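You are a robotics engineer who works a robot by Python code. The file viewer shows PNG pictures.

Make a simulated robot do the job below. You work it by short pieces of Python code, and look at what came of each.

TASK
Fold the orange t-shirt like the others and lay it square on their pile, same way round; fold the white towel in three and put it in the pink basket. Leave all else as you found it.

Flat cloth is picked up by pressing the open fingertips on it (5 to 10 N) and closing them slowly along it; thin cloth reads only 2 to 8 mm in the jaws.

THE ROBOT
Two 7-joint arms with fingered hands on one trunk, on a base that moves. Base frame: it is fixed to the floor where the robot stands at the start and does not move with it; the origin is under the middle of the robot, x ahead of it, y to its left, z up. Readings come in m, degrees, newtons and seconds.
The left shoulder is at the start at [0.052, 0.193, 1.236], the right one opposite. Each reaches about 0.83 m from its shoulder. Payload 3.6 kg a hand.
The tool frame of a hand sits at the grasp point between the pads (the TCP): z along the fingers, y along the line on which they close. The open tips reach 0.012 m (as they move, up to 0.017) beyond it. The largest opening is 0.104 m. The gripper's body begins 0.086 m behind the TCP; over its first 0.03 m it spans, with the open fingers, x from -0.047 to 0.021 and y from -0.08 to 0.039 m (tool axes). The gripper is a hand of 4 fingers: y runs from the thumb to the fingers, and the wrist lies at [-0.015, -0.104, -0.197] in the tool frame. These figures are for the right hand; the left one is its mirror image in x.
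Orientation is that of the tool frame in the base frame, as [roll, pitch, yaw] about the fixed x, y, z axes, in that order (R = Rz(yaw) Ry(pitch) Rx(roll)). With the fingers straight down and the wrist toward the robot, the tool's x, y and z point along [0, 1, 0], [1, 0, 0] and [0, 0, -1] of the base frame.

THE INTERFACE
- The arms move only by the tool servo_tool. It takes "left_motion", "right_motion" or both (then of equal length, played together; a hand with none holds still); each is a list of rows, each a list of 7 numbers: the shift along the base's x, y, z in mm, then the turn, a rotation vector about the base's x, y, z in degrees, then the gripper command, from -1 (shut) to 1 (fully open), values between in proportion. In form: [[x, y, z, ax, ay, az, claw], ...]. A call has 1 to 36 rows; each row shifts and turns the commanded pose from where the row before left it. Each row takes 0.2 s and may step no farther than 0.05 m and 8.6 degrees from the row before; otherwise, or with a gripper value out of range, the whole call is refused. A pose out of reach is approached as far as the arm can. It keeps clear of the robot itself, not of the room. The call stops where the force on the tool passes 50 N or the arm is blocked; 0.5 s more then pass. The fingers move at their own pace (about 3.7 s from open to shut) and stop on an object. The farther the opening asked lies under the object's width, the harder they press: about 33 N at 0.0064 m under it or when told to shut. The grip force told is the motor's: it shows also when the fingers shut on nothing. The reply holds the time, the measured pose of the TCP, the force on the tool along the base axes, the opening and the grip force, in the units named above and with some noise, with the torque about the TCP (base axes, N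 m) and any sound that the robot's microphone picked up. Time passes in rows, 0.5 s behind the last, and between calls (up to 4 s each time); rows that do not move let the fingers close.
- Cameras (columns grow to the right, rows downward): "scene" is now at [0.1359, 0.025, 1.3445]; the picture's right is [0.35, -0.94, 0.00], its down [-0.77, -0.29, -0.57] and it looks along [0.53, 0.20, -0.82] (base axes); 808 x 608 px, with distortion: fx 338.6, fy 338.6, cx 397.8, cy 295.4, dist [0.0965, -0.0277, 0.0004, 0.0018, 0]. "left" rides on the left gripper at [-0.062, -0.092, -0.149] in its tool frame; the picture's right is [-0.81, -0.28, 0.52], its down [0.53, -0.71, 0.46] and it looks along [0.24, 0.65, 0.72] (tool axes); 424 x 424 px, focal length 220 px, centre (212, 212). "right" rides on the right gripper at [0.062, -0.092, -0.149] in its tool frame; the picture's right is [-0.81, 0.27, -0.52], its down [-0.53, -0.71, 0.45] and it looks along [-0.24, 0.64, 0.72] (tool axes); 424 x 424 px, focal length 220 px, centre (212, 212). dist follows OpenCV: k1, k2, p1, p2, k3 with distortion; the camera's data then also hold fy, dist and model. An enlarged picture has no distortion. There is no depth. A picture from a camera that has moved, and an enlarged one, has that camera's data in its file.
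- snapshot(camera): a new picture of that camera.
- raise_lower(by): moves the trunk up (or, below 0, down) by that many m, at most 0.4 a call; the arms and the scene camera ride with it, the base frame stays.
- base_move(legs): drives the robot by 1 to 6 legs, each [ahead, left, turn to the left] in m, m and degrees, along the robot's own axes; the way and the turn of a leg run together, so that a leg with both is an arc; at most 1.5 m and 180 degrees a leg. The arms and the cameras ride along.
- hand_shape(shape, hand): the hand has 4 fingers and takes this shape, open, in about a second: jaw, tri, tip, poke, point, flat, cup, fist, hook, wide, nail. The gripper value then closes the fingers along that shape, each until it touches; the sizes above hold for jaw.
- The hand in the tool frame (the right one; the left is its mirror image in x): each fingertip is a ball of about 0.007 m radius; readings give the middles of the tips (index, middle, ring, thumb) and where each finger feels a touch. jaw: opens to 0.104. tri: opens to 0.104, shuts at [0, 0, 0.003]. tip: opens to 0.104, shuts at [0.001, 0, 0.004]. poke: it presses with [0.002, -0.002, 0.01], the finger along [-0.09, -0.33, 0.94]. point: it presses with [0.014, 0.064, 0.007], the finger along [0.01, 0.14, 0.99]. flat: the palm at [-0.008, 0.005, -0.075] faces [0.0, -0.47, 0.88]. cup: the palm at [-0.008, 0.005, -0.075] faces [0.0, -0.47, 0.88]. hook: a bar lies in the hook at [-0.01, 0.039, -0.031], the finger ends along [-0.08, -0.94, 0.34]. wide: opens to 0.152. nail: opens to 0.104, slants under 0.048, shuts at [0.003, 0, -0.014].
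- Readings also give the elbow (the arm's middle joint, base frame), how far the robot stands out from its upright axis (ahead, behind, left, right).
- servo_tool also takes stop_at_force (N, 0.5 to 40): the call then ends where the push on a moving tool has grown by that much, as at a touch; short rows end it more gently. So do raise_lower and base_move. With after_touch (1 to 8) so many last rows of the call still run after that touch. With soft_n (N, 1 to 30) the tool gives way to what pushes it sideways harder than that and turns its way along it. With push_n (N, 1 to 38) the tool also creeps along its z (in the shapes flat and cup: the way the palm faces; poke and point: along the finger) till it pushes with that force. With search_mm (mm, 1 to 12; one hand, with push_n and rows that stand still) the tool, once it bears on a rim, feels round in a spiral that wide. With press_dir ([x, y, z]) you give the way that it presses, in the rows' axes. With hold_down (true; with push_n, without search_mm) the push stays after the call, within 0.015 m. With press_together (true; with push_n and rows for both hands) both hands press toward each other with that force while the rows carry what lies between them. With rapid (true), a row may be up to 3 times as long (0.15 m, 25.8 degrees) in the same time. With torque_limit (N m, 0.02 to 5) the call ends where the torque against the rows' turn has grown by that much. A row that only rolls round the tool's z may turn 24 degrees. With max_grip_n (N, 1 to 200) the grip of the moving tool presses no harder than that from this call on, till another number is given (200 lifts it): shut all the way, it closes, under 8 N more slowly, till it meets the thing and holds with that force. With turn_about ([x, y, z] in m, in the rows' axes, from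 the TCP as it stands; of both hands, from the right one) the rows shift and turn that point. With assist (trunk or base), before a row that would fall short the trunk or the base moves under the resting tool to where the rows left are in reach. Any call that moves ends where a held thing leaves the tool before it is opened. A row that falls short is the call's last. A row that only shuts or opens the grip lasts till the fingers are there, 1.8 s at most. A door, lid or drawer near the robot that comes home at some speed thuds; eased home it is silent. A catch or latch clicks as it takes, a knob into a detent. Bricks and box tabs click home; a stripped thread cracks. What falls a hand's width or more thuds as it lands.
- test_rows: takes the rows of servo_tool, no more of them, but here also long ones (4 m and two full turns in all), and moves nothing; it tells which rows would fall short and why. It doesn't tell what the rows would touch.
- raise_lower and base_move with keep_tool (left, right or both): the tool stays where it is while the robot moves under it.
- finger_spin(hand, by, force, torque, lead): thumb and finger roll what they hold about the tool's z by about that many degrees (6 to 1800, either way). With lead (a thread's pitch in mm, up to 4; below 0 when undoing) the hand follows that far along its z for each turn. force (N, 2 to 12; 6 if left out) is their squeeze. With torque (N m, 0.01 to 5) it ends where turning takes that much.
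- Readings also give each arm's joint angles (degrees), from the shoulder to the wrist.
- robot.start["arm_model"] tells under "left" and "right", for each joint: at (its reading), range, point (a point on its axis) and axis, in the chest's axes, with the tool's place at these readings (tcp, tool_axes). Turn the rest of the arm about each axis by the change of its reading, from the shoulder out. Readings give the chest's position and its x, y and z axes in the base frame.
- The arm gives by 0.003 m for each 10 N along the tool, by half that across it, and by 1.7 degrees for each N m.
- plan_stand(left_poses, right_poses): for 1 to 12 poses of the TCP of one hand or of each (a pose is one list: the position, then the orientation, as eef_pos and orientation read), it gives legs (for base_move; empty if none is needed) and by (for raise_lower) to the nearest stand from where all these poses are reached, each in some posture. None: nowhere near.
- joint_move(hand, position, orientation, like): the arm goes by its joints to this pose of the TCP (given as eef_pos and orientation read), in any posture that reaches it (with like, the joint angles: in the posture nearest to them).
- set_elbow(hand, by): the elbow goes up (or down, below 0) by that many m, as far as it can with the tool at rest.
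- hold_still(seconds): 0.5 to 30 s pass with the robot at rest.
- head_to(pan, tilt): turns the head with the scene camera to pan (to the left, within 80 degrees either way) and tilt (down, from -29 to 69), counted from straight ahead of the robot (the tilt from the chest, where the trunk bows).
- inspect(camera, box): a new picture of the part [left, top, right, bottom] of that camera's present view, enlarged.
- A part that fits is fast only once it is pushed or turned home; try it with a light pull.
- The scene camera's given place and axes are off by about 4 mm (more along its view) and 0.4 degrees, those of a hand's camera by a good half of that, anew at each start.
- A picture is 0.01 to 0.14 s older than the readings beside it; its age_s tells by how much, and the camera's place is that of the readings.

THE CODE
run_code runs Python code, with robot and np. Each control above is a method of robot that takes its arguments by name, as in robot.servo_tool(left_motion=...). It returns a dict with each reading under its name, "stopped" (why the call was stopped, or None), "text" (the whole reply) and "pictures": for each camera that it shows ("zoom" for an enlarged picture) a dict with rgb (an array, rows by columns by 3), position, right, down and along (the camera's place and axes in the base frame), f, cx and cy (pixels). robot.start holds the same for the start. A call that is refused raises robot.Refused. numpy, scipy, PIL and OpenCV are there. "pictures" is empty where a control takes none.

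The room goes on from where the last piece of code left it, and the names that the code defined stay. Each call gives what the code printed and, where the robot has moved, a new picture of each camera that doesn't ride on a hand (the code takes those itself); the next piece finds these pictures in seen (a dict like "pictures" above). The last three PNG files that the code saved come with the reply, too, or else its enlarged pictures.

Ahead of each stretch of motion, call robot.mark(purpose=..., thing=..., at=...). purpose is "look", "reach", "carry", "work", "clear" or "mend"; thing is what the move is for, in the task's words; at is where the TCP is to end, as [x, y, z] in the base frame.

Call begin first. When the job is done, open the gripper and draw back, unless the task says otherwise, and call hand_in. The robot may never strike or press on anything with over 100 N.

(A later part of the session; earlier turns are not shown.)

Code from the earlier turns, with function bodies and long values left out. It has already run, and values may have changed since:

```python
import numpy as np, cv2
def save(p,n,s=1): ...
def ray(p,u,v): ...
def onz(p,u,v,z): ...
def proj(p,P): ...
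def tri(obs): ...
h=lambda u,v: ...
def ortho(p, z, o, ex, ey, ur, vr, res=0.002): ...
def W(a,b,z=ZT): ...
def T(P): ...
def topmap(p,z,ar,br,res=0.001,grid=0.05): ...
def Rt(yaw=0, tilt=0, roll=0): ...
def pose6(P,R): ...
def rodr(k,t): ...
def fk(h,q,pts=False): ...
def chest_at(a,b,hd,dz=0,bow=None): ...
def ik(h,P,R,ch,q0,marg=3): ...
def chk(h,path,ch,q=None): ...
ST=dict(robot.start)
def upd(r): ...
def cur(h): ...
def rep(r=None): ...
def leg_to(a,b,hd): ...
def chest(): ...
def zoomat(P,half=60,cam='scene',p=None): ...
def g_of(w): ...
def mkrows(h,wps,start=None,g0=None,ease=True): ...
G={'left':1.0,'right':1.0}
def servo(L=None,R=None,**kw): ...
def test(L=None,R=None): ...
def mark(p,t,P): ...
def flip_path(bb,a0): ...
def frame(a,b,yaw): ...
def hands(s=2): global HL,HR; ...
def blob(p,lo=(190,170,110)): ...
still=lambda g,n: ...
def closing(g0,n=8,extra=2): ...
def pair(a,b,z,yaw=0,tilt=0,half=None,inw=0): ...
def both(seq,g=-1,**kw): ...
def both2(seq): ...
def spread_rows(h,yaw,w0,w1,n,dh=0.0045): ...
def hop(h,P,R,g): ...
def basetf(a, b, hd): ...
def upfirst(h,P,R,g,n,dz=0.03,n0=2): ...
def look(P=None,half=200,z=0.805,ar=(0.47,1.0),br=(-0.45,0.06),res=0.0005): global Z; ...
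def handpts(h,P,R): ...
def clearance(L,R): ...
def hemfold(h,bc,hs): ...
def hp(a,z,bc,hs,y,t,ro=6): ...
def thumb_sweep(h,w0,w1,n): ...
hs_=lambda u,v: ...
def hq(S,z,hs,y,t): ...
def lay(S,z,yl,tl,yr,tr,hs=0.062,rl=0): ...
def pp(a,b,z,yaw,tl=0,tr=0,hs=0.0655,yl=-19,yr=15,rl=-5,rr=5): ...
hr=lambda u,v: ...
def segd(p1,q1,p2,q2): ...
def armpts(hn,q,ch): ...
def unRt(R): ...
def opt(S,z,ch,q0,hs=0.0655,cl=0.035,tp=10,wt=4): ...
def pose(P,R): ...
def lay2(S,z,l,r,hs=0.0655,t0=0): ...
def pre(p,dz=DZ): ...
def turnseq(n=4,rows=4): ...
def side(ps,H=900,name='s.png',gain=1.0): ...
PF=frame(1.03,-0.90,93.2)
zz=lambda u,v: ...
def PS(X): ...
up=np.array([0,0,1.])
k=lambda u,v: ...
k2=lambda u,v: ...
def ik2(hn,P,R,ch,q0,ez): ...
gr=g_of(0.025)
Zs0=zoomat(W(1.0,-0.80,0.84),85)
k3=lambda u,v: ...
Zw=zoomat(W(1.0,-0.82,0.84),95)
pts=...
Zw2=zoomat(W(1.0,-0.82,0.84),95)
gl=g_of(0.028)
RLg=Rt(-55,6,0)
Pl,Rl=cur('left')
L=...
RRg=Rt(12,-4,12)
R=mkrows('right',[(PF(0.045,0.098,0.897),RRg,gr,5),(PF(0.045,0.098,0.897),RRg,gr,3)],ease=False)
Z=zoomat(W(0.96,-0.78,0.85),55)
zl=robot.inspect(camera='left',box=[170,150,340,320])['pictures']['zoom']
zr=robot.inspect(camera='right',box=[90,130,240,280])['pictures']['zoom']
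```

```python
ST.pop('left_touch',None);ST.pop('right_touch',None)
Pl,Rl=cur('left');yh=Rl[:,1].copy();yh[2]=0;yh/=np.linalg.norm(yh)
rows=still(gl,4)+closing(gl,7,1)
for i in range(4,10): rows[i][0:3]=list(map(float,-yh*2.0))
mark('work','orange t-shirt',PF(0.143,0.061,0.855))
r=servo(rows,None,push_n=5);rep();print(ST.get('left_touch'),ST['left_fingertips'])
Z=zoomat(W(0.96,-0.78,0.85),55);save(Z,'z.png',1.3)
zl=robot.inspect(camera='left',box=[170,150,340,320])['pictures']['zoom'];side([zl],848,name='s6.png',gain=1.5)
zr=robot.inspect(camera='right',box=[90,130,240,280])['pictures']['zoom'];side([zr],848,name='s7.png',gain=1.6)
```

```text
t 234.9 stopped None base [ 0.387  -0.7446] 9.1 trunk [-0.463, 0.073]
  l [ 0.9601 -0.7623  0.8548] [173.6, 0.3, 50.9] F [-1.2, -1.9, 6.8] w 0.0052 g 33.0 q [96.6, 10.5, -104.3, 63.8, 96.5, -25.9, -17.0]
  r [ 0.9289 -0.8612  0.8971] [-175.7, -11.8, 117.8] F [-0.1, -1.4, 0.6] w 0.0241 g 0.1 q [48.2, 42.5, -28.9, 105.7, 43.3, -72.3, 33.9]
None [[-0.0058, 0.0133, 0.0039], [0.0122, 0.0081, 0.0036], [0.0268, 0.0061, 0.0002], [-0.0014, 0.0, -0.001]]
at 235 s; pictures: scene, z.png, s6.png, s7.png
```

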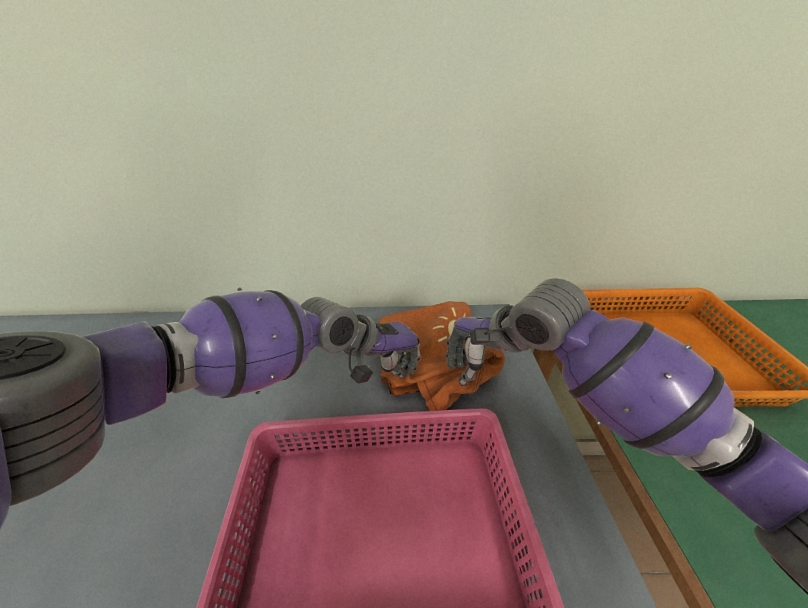

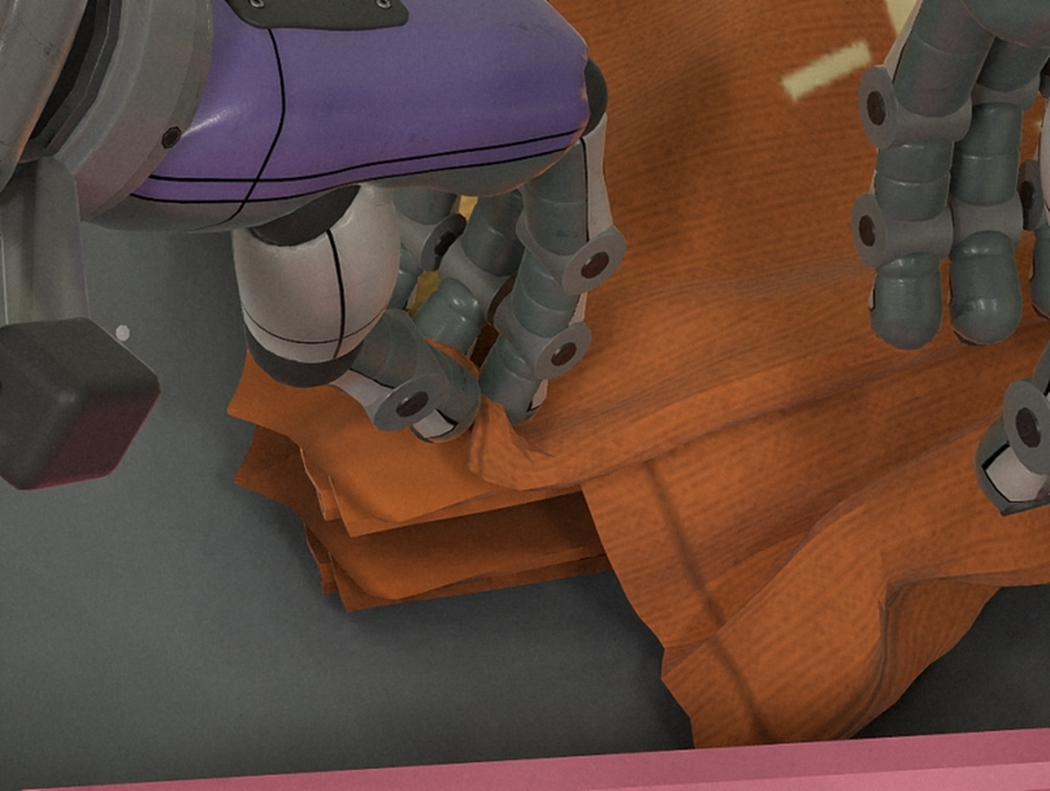

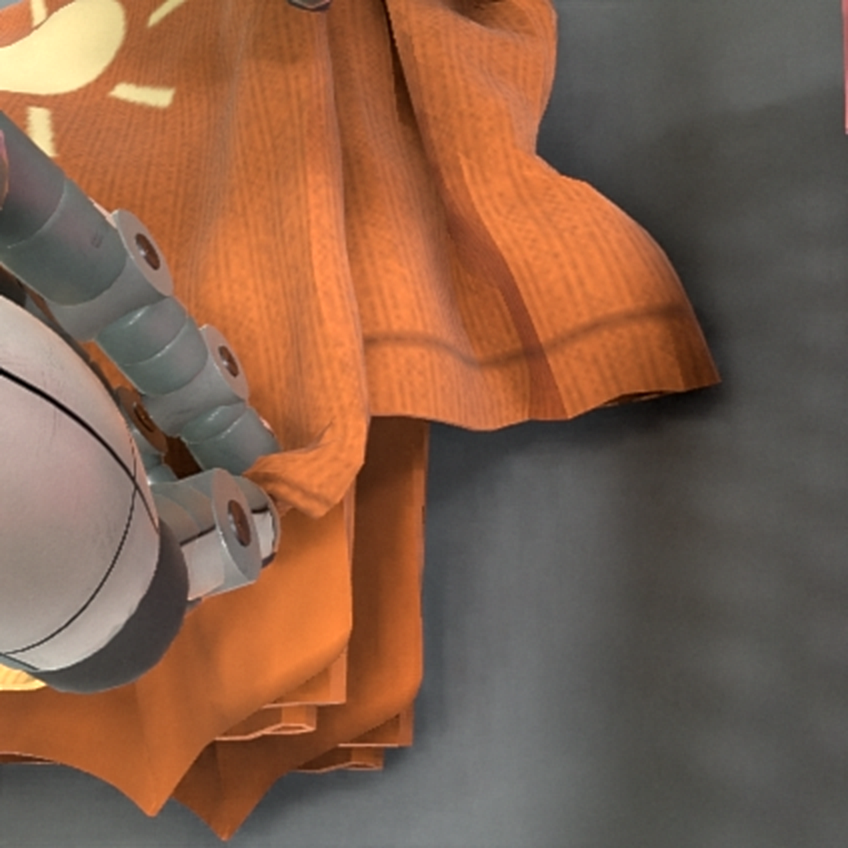

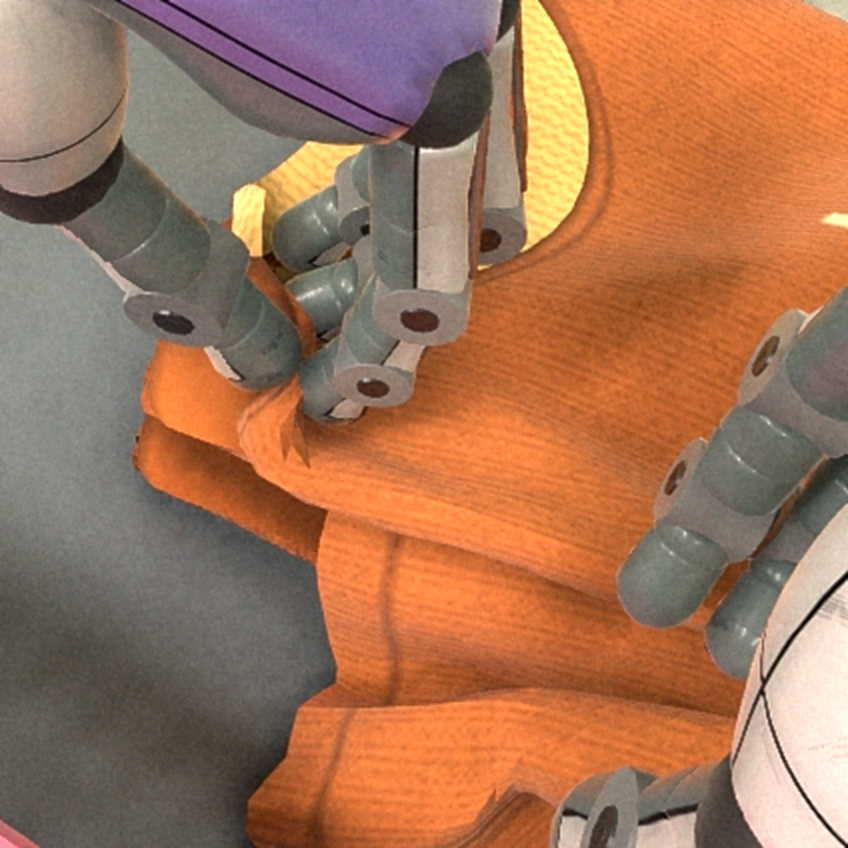

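```python
PL0,RL0=cur('left')
L=mkrows('left',[(W(0.970,-0.762,0.89),Rt(-52,10,-3),-1,4),(W(1.018,-0.770,0.925),Rt(-45,16,-12),-1,5)])
test(L,None);print(clearance(L,still(gr,len(L))))
mark('work','orange t-shirt',W(1.018,-0.770,0.925))
r=servo(L,None);rep()
Z=zoomat(W(0.97,-0.82,0.85),70);save(Z,'z.png',1.3)
hands()
```

```text
every row is in reach
left fingertips at the last pose, as now bent (base frame): [[1.199, -0.471, 0.923], [1.203, -0.454, 0.919], [1.207, -0.439, 0.918], [1.189, -0.46, 0.922]]
[0.042 0.042 0.042 0.044 0.048 0.053 0.057 0.059 0.062]
t 237.6 stopped None base [ 0.387  -0.7446] 9.1 trunk [-0.463, 0.074]
  l [ 1.0179 -0.7676  0.9214] [164.6, 12.0, 60.7] F [0.1, 0.0, -0.1] w 0.0016 g 33.1 q [94.1, 8.9, -88.9, 52.7, 107.6, -29.9, -23.3]
  r [ 0.9297 -0.8611  0.8971] [-175.7, -11.8, 117.8] F [-0.2, -1.4, 0.8] w 0.0241 g 0.0 q [48.3, 42.5, -28.9, 105.7, 43.3, -72.4, 33.9]
at 238 s; pictures: scene, z.png, hands.png
```

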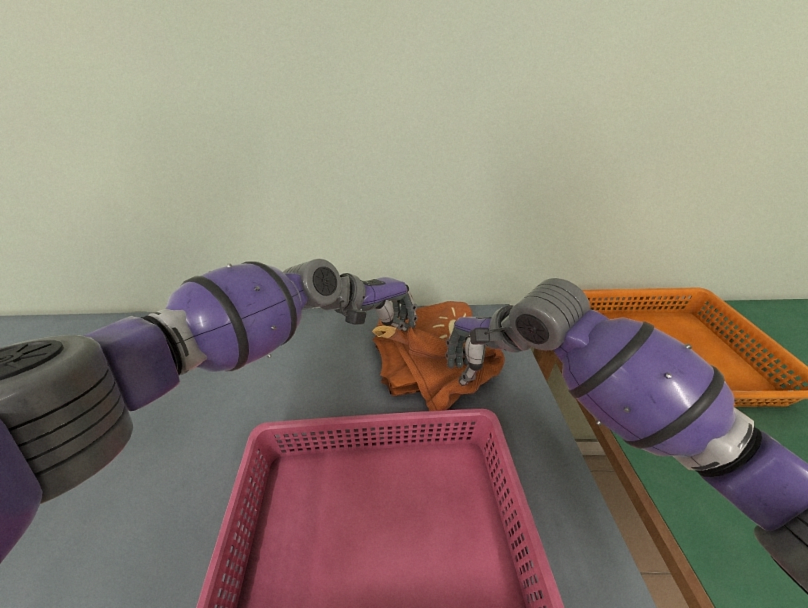

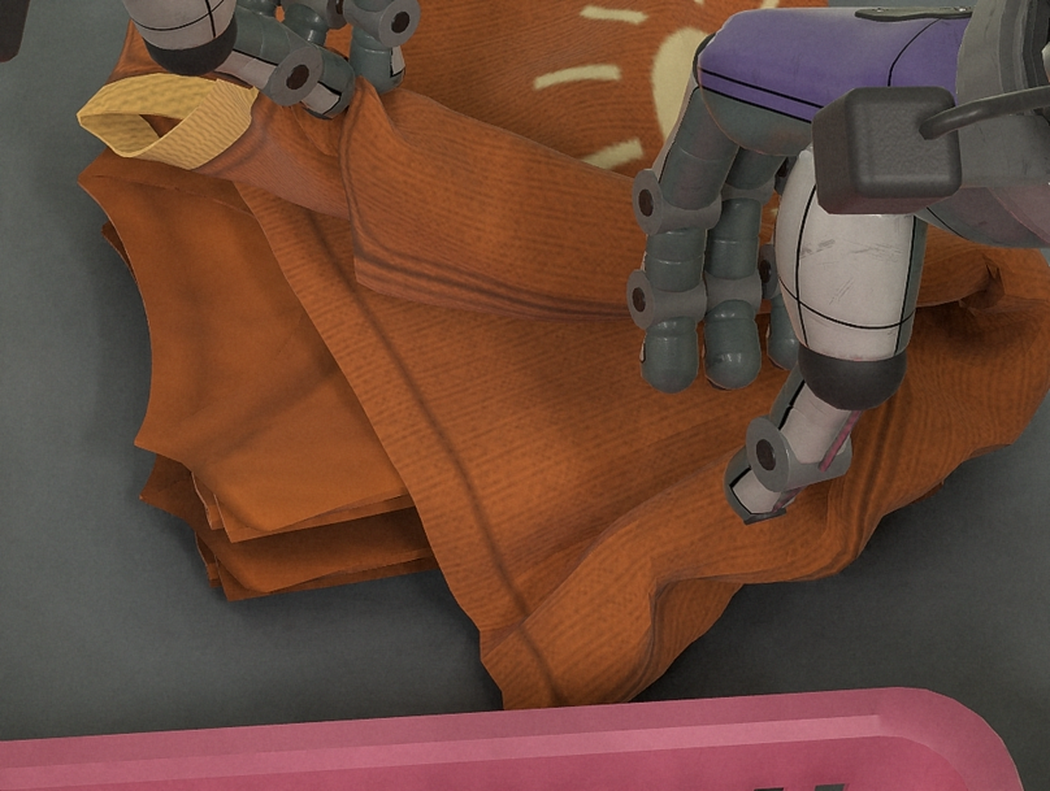

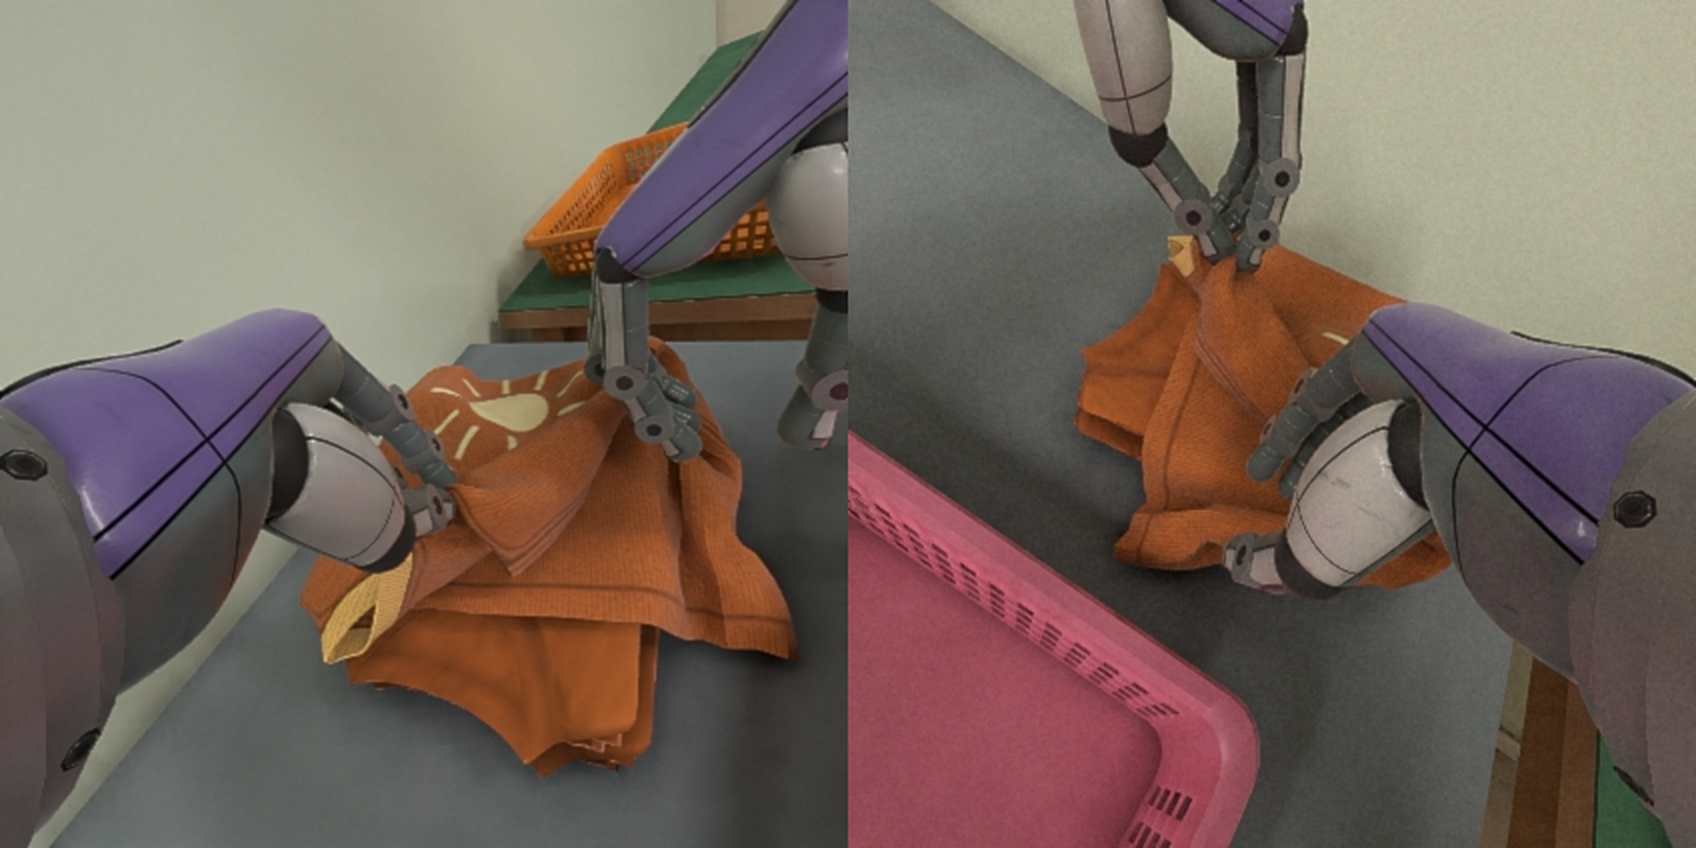

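```python
zl=robot.inspect(camera='left',box=[224,160,424,360])['pictures']['zoom'];side([zl],1060,name='s6.png',gain=1.5)
zr=robot.inspect(camera='right',box=[110,130,310,330])['pictures']['zoom'];side([zr],1060,name='s7.png',gain=1.6)
```

```text
at 238 s; pictures: s6.png, s7.png
```

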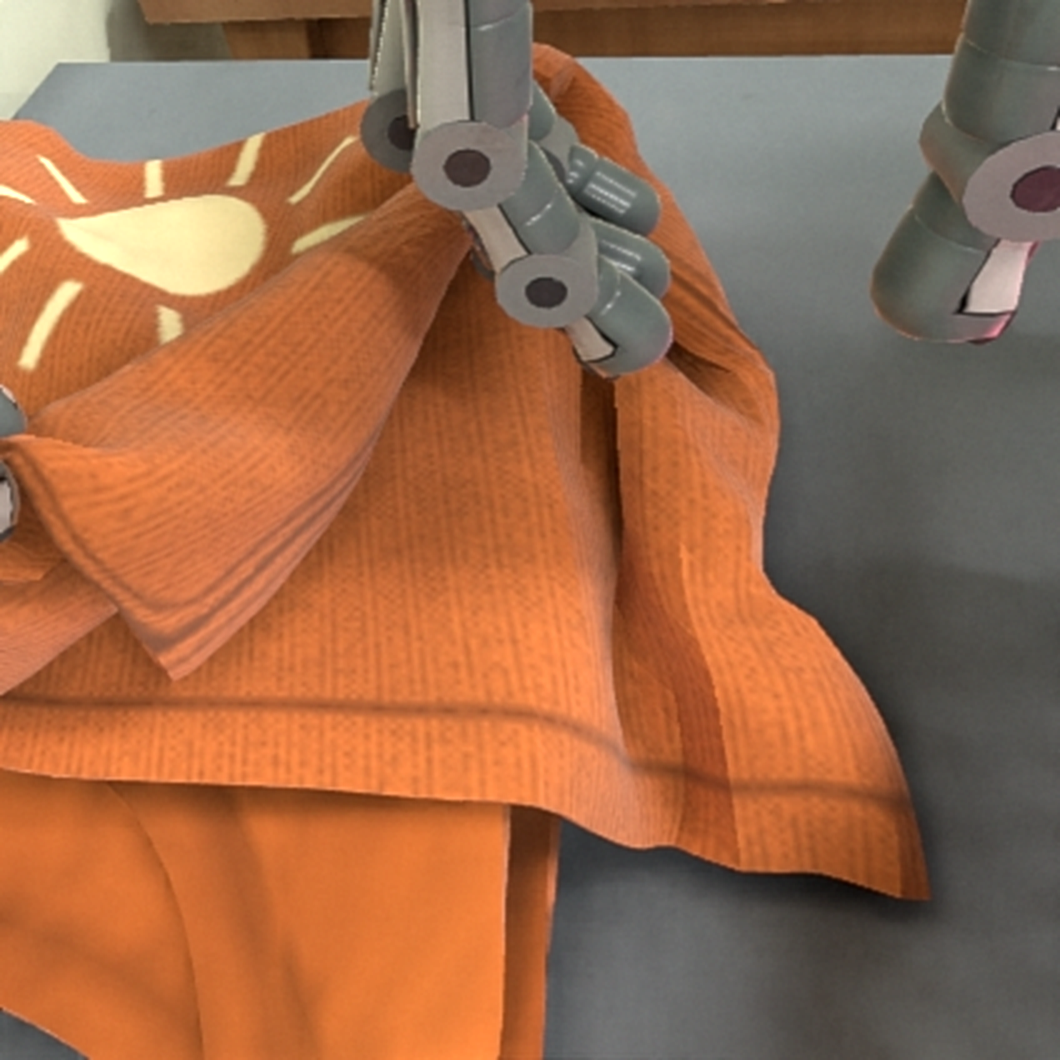

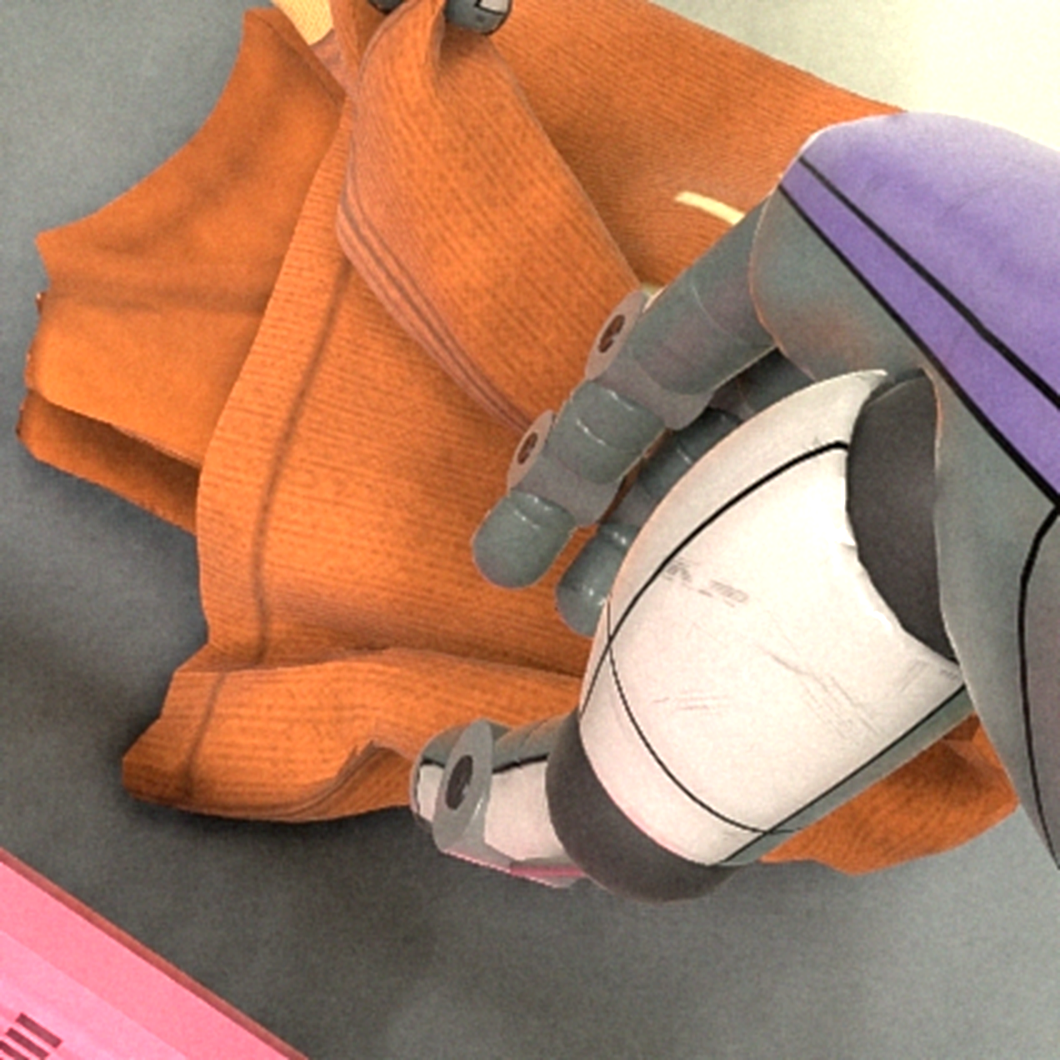

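```python
pts={'A':[(zl,*k(930,897)),(zr,*k(124,790))],
'B':[(zl,*k(740,870)),(zr,*k(176,672)),(Z,*zz(480,660))],
'B hemline':[(zl,*k(725,785)),(zr,*k(222,672)),(Z,*zz(520,630))],
'valley':[(zl,*k(640,848)),(zr,*k(210,645)),(Z,*zz(482,632))],
'H':[(zl,*k(765,575)),(zr,*k(375,742)),(Z,*zz(655,585))],
'ridge':[(zl,*k(683,550)),(zr,*k(390,650)),(Z,*zz(625,525))],
'E':[(zl,*k(775,400)),(Z,*zz(850,552))],
'chest flap corner':[(zl,*k(175,680)),(zr,*k(340,240)),(Z,*zz(357,285))],
'hem at pile edge':[(zl,*k(505,803)),(zr,*k(200,470)),(Z,*zz(411,495))],
'pile collar near':[(HL,*h(524,765)),(zr,*k(35,240)),(Z,*zz(135,443))],
'pile collar far':[(HL,*h(350,682)),(zr,*k(245,12)),(Z,*zz(79,183))],
'ear':[(zl,*k(560,75)),(Z,*zz(992,270))]}
for n_,o in pts.items():
    X,e=tri(o);print(n_,T(X).round(3),PS(X),e)
print([T(onz(Z,*zz(u,v),0.803)).round(3) for u,v in[(229,601),(438,568)]],[T(onz(Z,*zz(u,v),0.826)).round(3) for u,v in[(231,542),(414,506)]])
```

```text
A [ 0.897 -0.814  0.809] [0.094 0.128 0.809] [0.0005, 0.0005]
B [ 0.922 -0.805  0.81 ] [0.101 0.103 0.81 ] [0.0005, 0.0002, 0.0004]
B hemline [ 0.925 -0.815  0.819] [0.091 0.1   0.819] [0.0013, 0.0008, 0.0007]
valley [ 0.936 -0.806  0.801] [0.099 0.089 0.801] [0.0019, 0.0023, 0.0009]
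H [ 0.926 -0.849  0.835] [0.057 0.101 0.835] [0.0009, 0.0005, 0.0014]
ridge [ 0.937 -0.841  0.847] [0.064 0.09  0.847] [0.0013, 0.0017, 0.0023]
E [ 0.934 -0.897  0.831] [0.009 0.096 0.831] [0.0022, 0.0022]
chest flap corner [ 1.002 -0.778  0.862] [0.124 0.021 0.862] [0.0006, 0.0004, 0.0009]
hem at pile edge [ 0.949 -0.788  0.842] [0.117 0.074 0.842] [0.002, 0.0019, 0.001]
pile collar near [ 0.976 -0.718  0.831] [0.185 0.044 0.831] [0.0007, 0.0007, 0.0008]
pile collar far [ 1.071 -0.701  0.833] [ 0.197 -0.052  0.833] [0.0012, 0.0005, 0.0016]
ear [ 0.98  -0.936  0.883] [-0.034  0.052  0.883] [0.0015, 0.0015]
[array([ 0.946, -0.742,  0.803]), array([ 0.955, -0.797,  0.803])] [array([ 0.948, -0.743,  0.826]), array([ 0.957, -0.791,  0.826])]
at 238 s; pictures: none, as the robot has not moved
```

```python
PG=frame(1.061,-0.921,100.1)
def GS(X):
    d=X-PG(0,0,0);return np.round([d@(PG(1,0,0)-PG(0,0,0)),d@(PG(0,1,0)-PG(0,0,0)),X[2]],3)
print(GS(cur('right')[0]),GS(cur('left')[0]))
gr=g_of(0.031);RRg=Rt(16,3,7)
R=mkrows('right',[(PG(0.10,0.119,0.872),RRg,gr,3),(PG(0.106,0.120,0.844),RRg,gr,4)])
test(None,R);print(clearance(still(-1,len(R)),R))
mark('reach','orange t-shirt',PG(0.106,0.122,0.83))
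r=servo(None,R);rep();print(ST.get('right_touch'))
Pr,Rr=cur('right');print([GS(Pr+Rr@np.array(p)) for p in ST['right_fingertips']])
Z=zoomat(W(0.95,-0.83,0.85),60);save(Z,'z.png',1.3)
zl=robot.inspect(camera='left',box=[254,180,424,350])['pictures']['zoom'];side([zl],1060,name='s6.png',gain=1.5)
zr=robot.inspect(camera='right',box=[110,190,290,370])['pictures']['zoom'];side([zr],848,name='s7.png',gain=1.6)
```

```text
[0.082 0.119 0.897] [0.159 0.015 0.921]
every row is in reach
right fingertips at the last pose, as now bent (base frame): [[1.131, -0.537, 0.842], [1.141, -0.55, 0.84], [1.151, -0.564, 0.842], [1.101, -0.563, 0.84]]
[0.059 0.053 0.051 0.051 0.051 0.053 0.054]
t 239.5 stopped None base [ 0.387  -0.7446] 9.1 trunk [-0.463, 0.074]
  l [ 1.0179 -0.7676  0.9213] [164.6, 11.9, 60.7] F [0.1, -0.2, 0.0] w 0.0007 g 33.3 q [94.1, 8.9, -89.0, 52.8, 107.5, -29.9, -23.2]
  r [ 0.9239 -0.8375  0.845 ] [176.8, -6.9, 122.0] F [-0.5, -1.5, 1.8] w 0.0289 g 0.1 q [41.5, 39.0, -33.0, 105.9, 28.4, -61.6, 34.3]
None
[array([0.115, 0.099, 0.843]), array([0.098, 0.098, 0.841]), array([0.081, 0.095, 0.842]), array([0.105, 0.142, 0.842])]
at 239 s; pictures: scene, z.png, s6.png, s7.png
```

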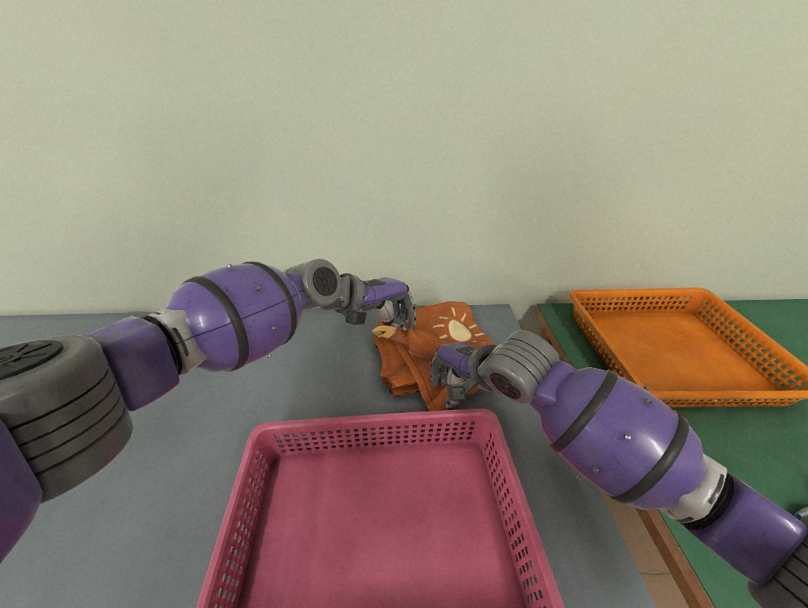

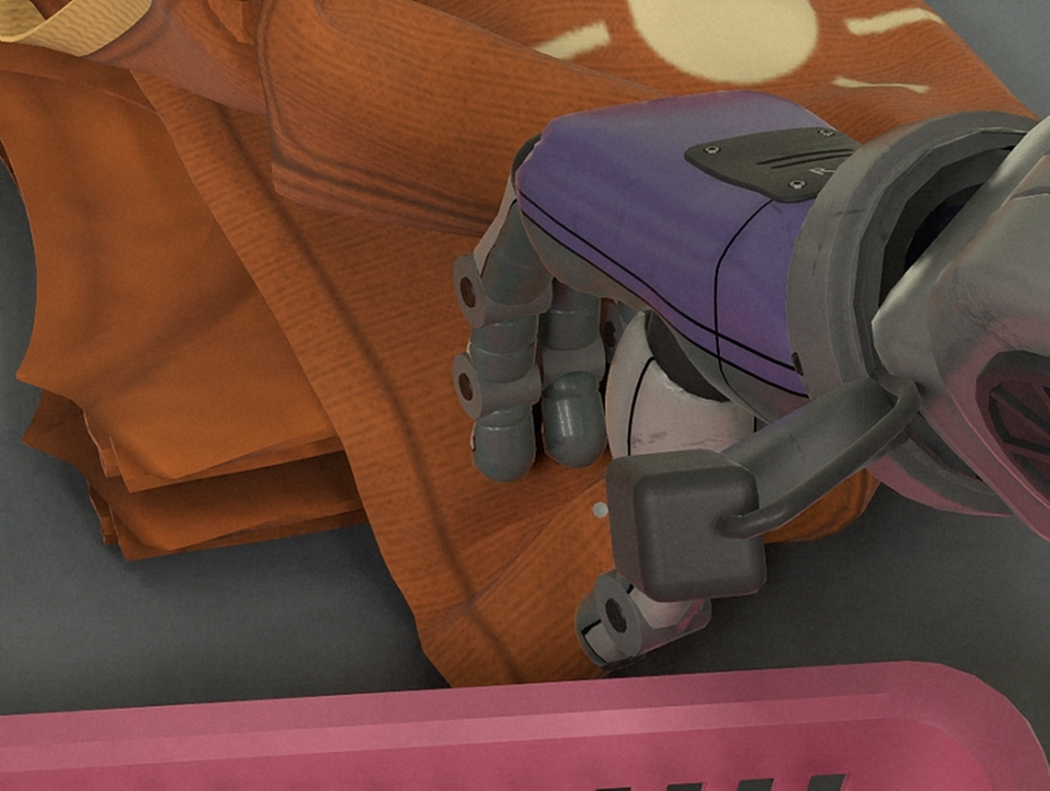

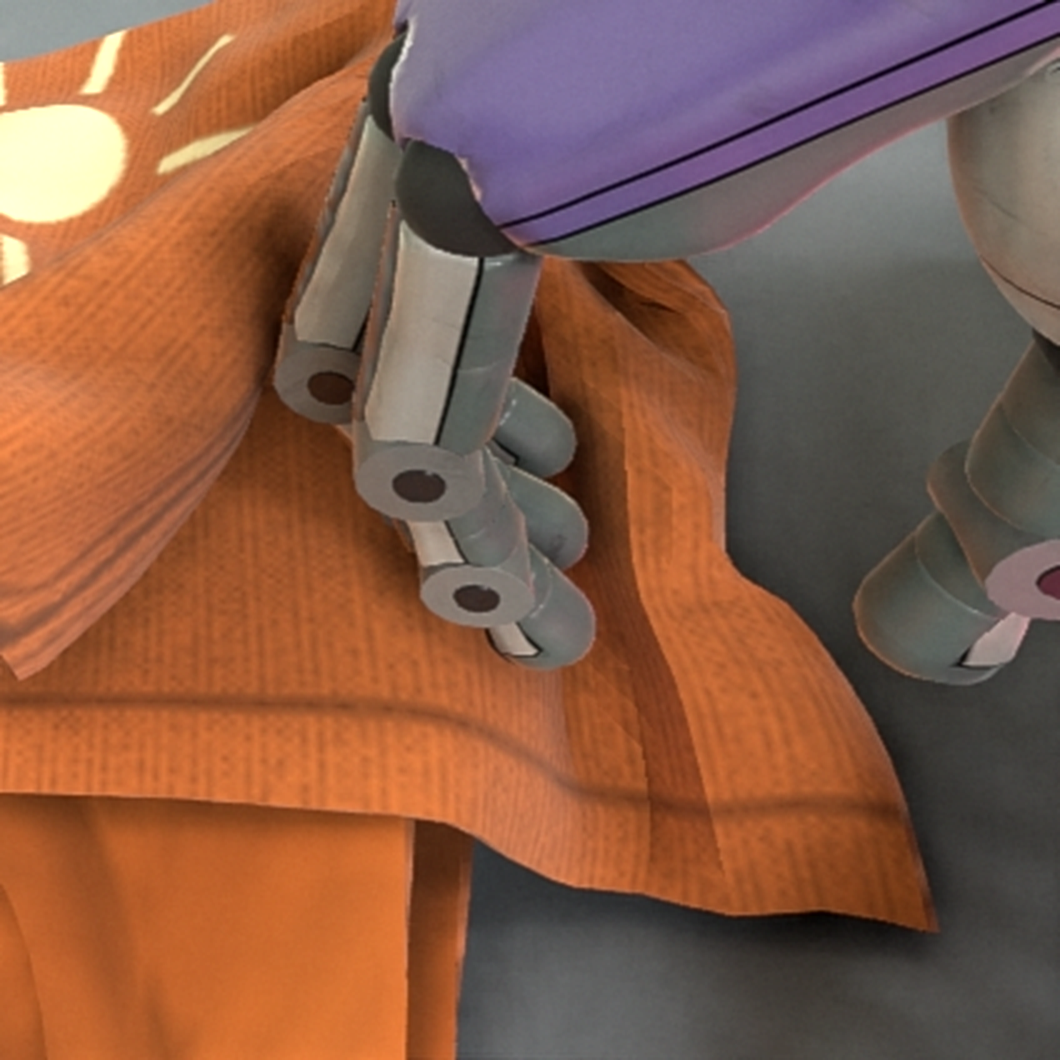

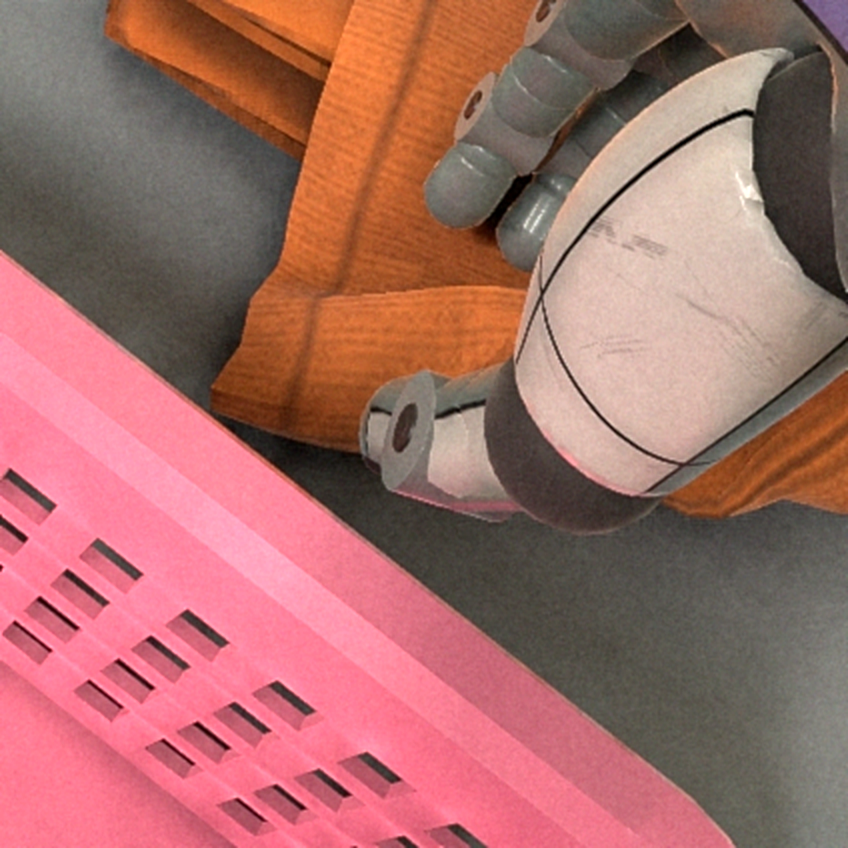

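```python
gr=g_of(0.026)
R=mkrows('right',[(PG(0.106,0.1245,0.841),RRg,gr,2),(PG(0.106,0.1255,0.826),RRg,gr,3)],ease=False)
r=servo(None,R,stop_at_force=4);rep();print(ST.get('right_touch'))
if not r['stopped']:
    mark('work','orange t-shirt',PG(0.106,0.1255,0.826))
    r=servo(None,closing(gr,5,2));rep();print(ST.get('right_touch'),ST['right_fingertips'])
Z=zoomat(W(0.95,-0.83,0.85),60);save(Z,'z.png',1.3)
zl=robot.inspect(camera='left',box=[254,180,424,350])['pictures']['zoom'];side([zl],1060,name='s6.png',gain=1.5)
zr=robot.inspect(camera='right',box=[110,170,290,350])['pictures']['zoom'];side([zr],848,name='s7.png',gain=1.6)
```

```text
STOPPED stopped in row 5 (right hand): the force on the tool changed by as much as was asked; the commanded pose now lies on the row's line, as far along as the tool got
t 241.1 stopped stopped in row 5 (right hand): the force on the tool changed by as much as was asked; the commanded pose now lies on the row's line, as far along as the tool got base [ 0.387  -0.7446] 9.1 trunk [-0.463, 0.074]
  l [ 1.0178 -0.7677  0.9216] [164.6, 11.9, 60.7] F [0.2, -0.1, 0.2] w 0.0007 g 33.2 q [94.1, 8.9, -89.0, 52.8, 107.5, -29.9, -23.2]
  r [ 0.9192 -0.8385  0.8345] [176.9, -7.0, 122.0] F [-1.2, -1.3, 0.5] w 0.0254 g 0.1 q [40.1, 39.0, -33.1, 105.5, 27.6, -60.3, 34.4]
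None
at 241 s; pictures: scene, z.png, s6.png, s7.png
```

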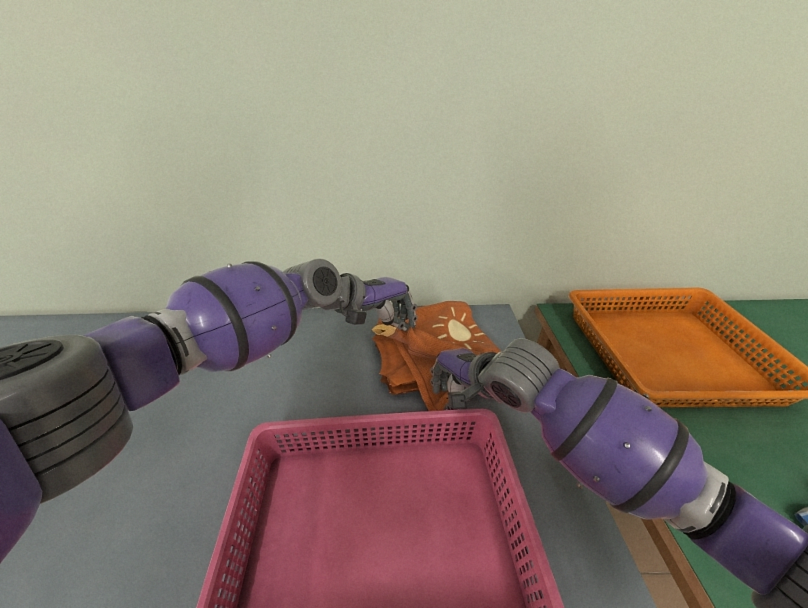

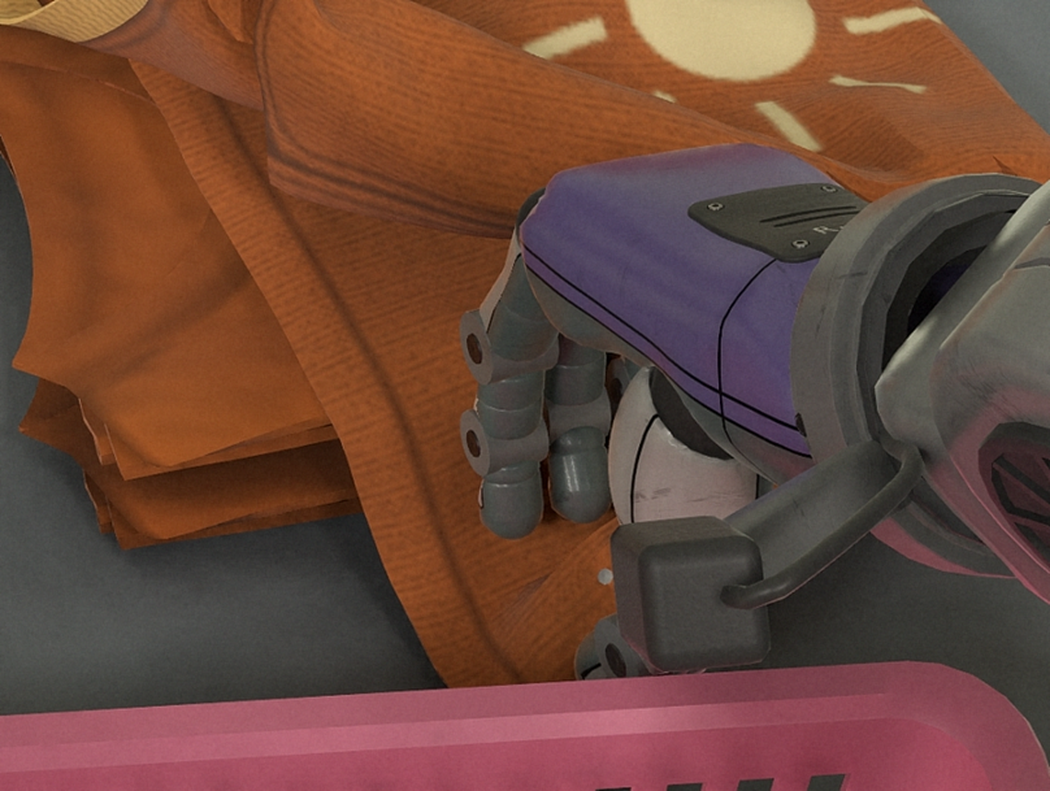

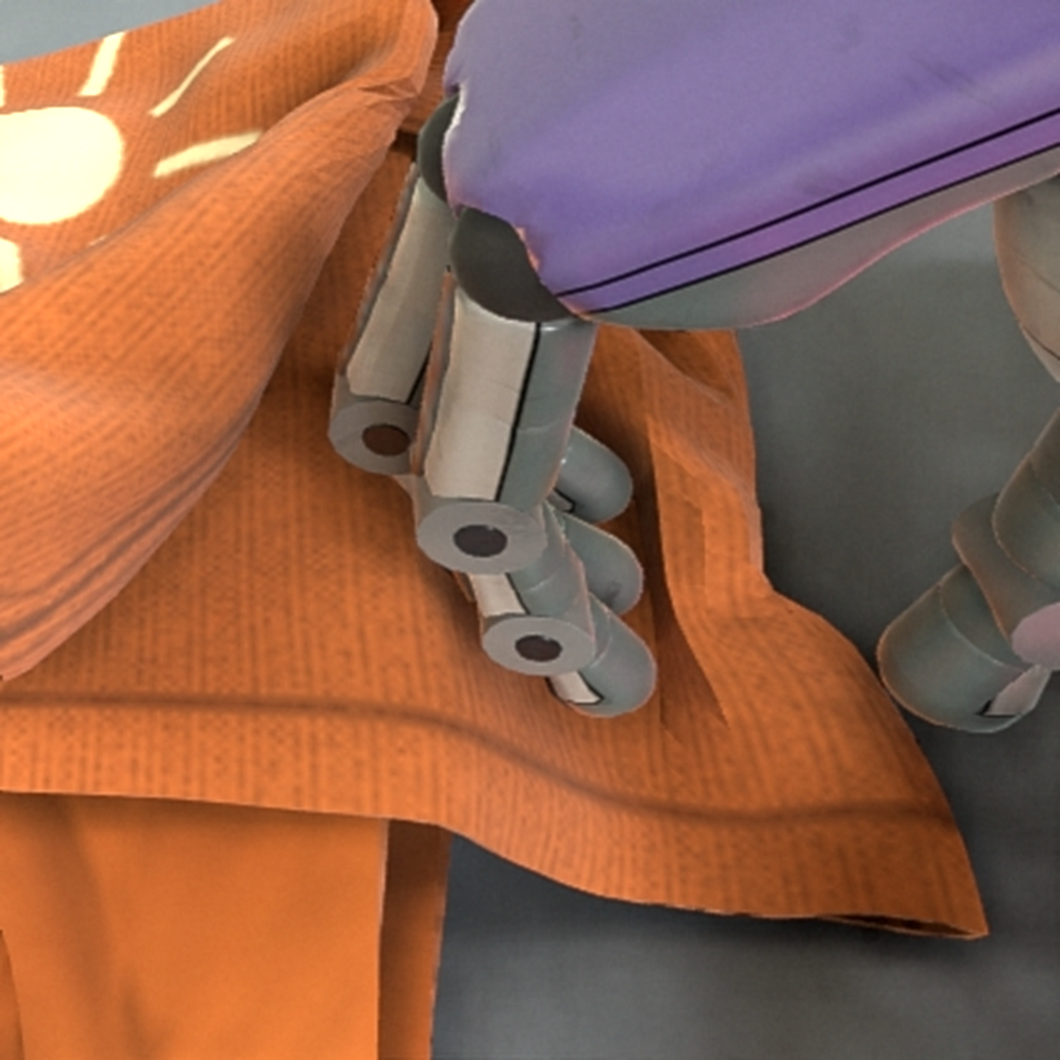

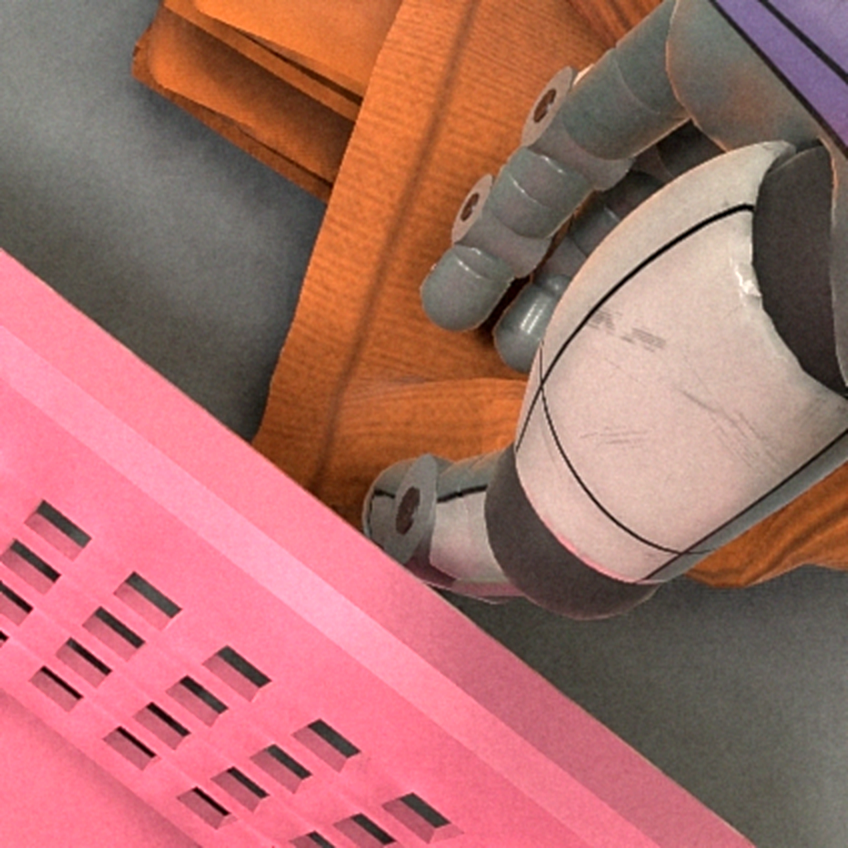

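```python
print([GS(onz(zl,*k(770,590),z)) for z in(0.82,0.83)],GS(onz(zl,*k(985,937),0.809)),[GS(onz(zl,*k(668,600),z)) for z in(0.825,0.835)])
gr=g_of(0.017)
R=mkrows('right',[(PG(0.105,0.1305,0.833),RRg,gr,2),(PG(0.105,0.1305,0.823),RRg,gr,3)],ease=False)
r=servo(None,R,stop_at_force=5);rep();print(ST.get('right_touch'))
Pr,Rr=cur('right');print([GS(Pr+Rr@np.array(p)) for p in ST['right_fingertips']])
zl=robot.inspect(camera='left',box=[274,200,424,350])['pictures']['zoom'];side([zl],1060,name='s6.png',gain=1.5)
zr=robot.inspect(camera='right',box=[110,170,290,350])['pictures']['zoom'];side([zr],848,name='s7.png',gain=1.6)
```

```text
[array([0.09 , 0.128, 0.82 ]), array([0.096, 0.127, 0.83 ])] [0.133 0.15  0.809] [array([0.097, 0.114, 0.825]), array([0.104, 0.114, 0.835])]
t 242.8 stopped None base [ 0.387  -0.7446] 9.1 trunk [-0.463, 0.074]
  l [ 1.018  -0.7677  0.9215] [164.6, 11.9, 60.7] F [0.2, -0.3, 0.2] w 0.0007 g 33.0 q [94.1, 8.9, -89.0, 52.8, 107.5, -29.9, -23.2]
  r [ 0.9142 -0.8404  0.8233] [177.0, -7.0, 122.0] F [-0.5, -1.5, 0.2] w 0.0162 g 0.0 q [38.6, 39.0, -33.2, 105.1, 26.7, -58.6, 34.5]
None
[array([0.113, 0.116, 0.821]), array([0.097, 0.114, 0.819]), array([0.079, 0.112, 0.821]), array([0.104, 0.145, 0.82 ])]
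at 243 s; pictures: scene, s6.png, s7.png
```

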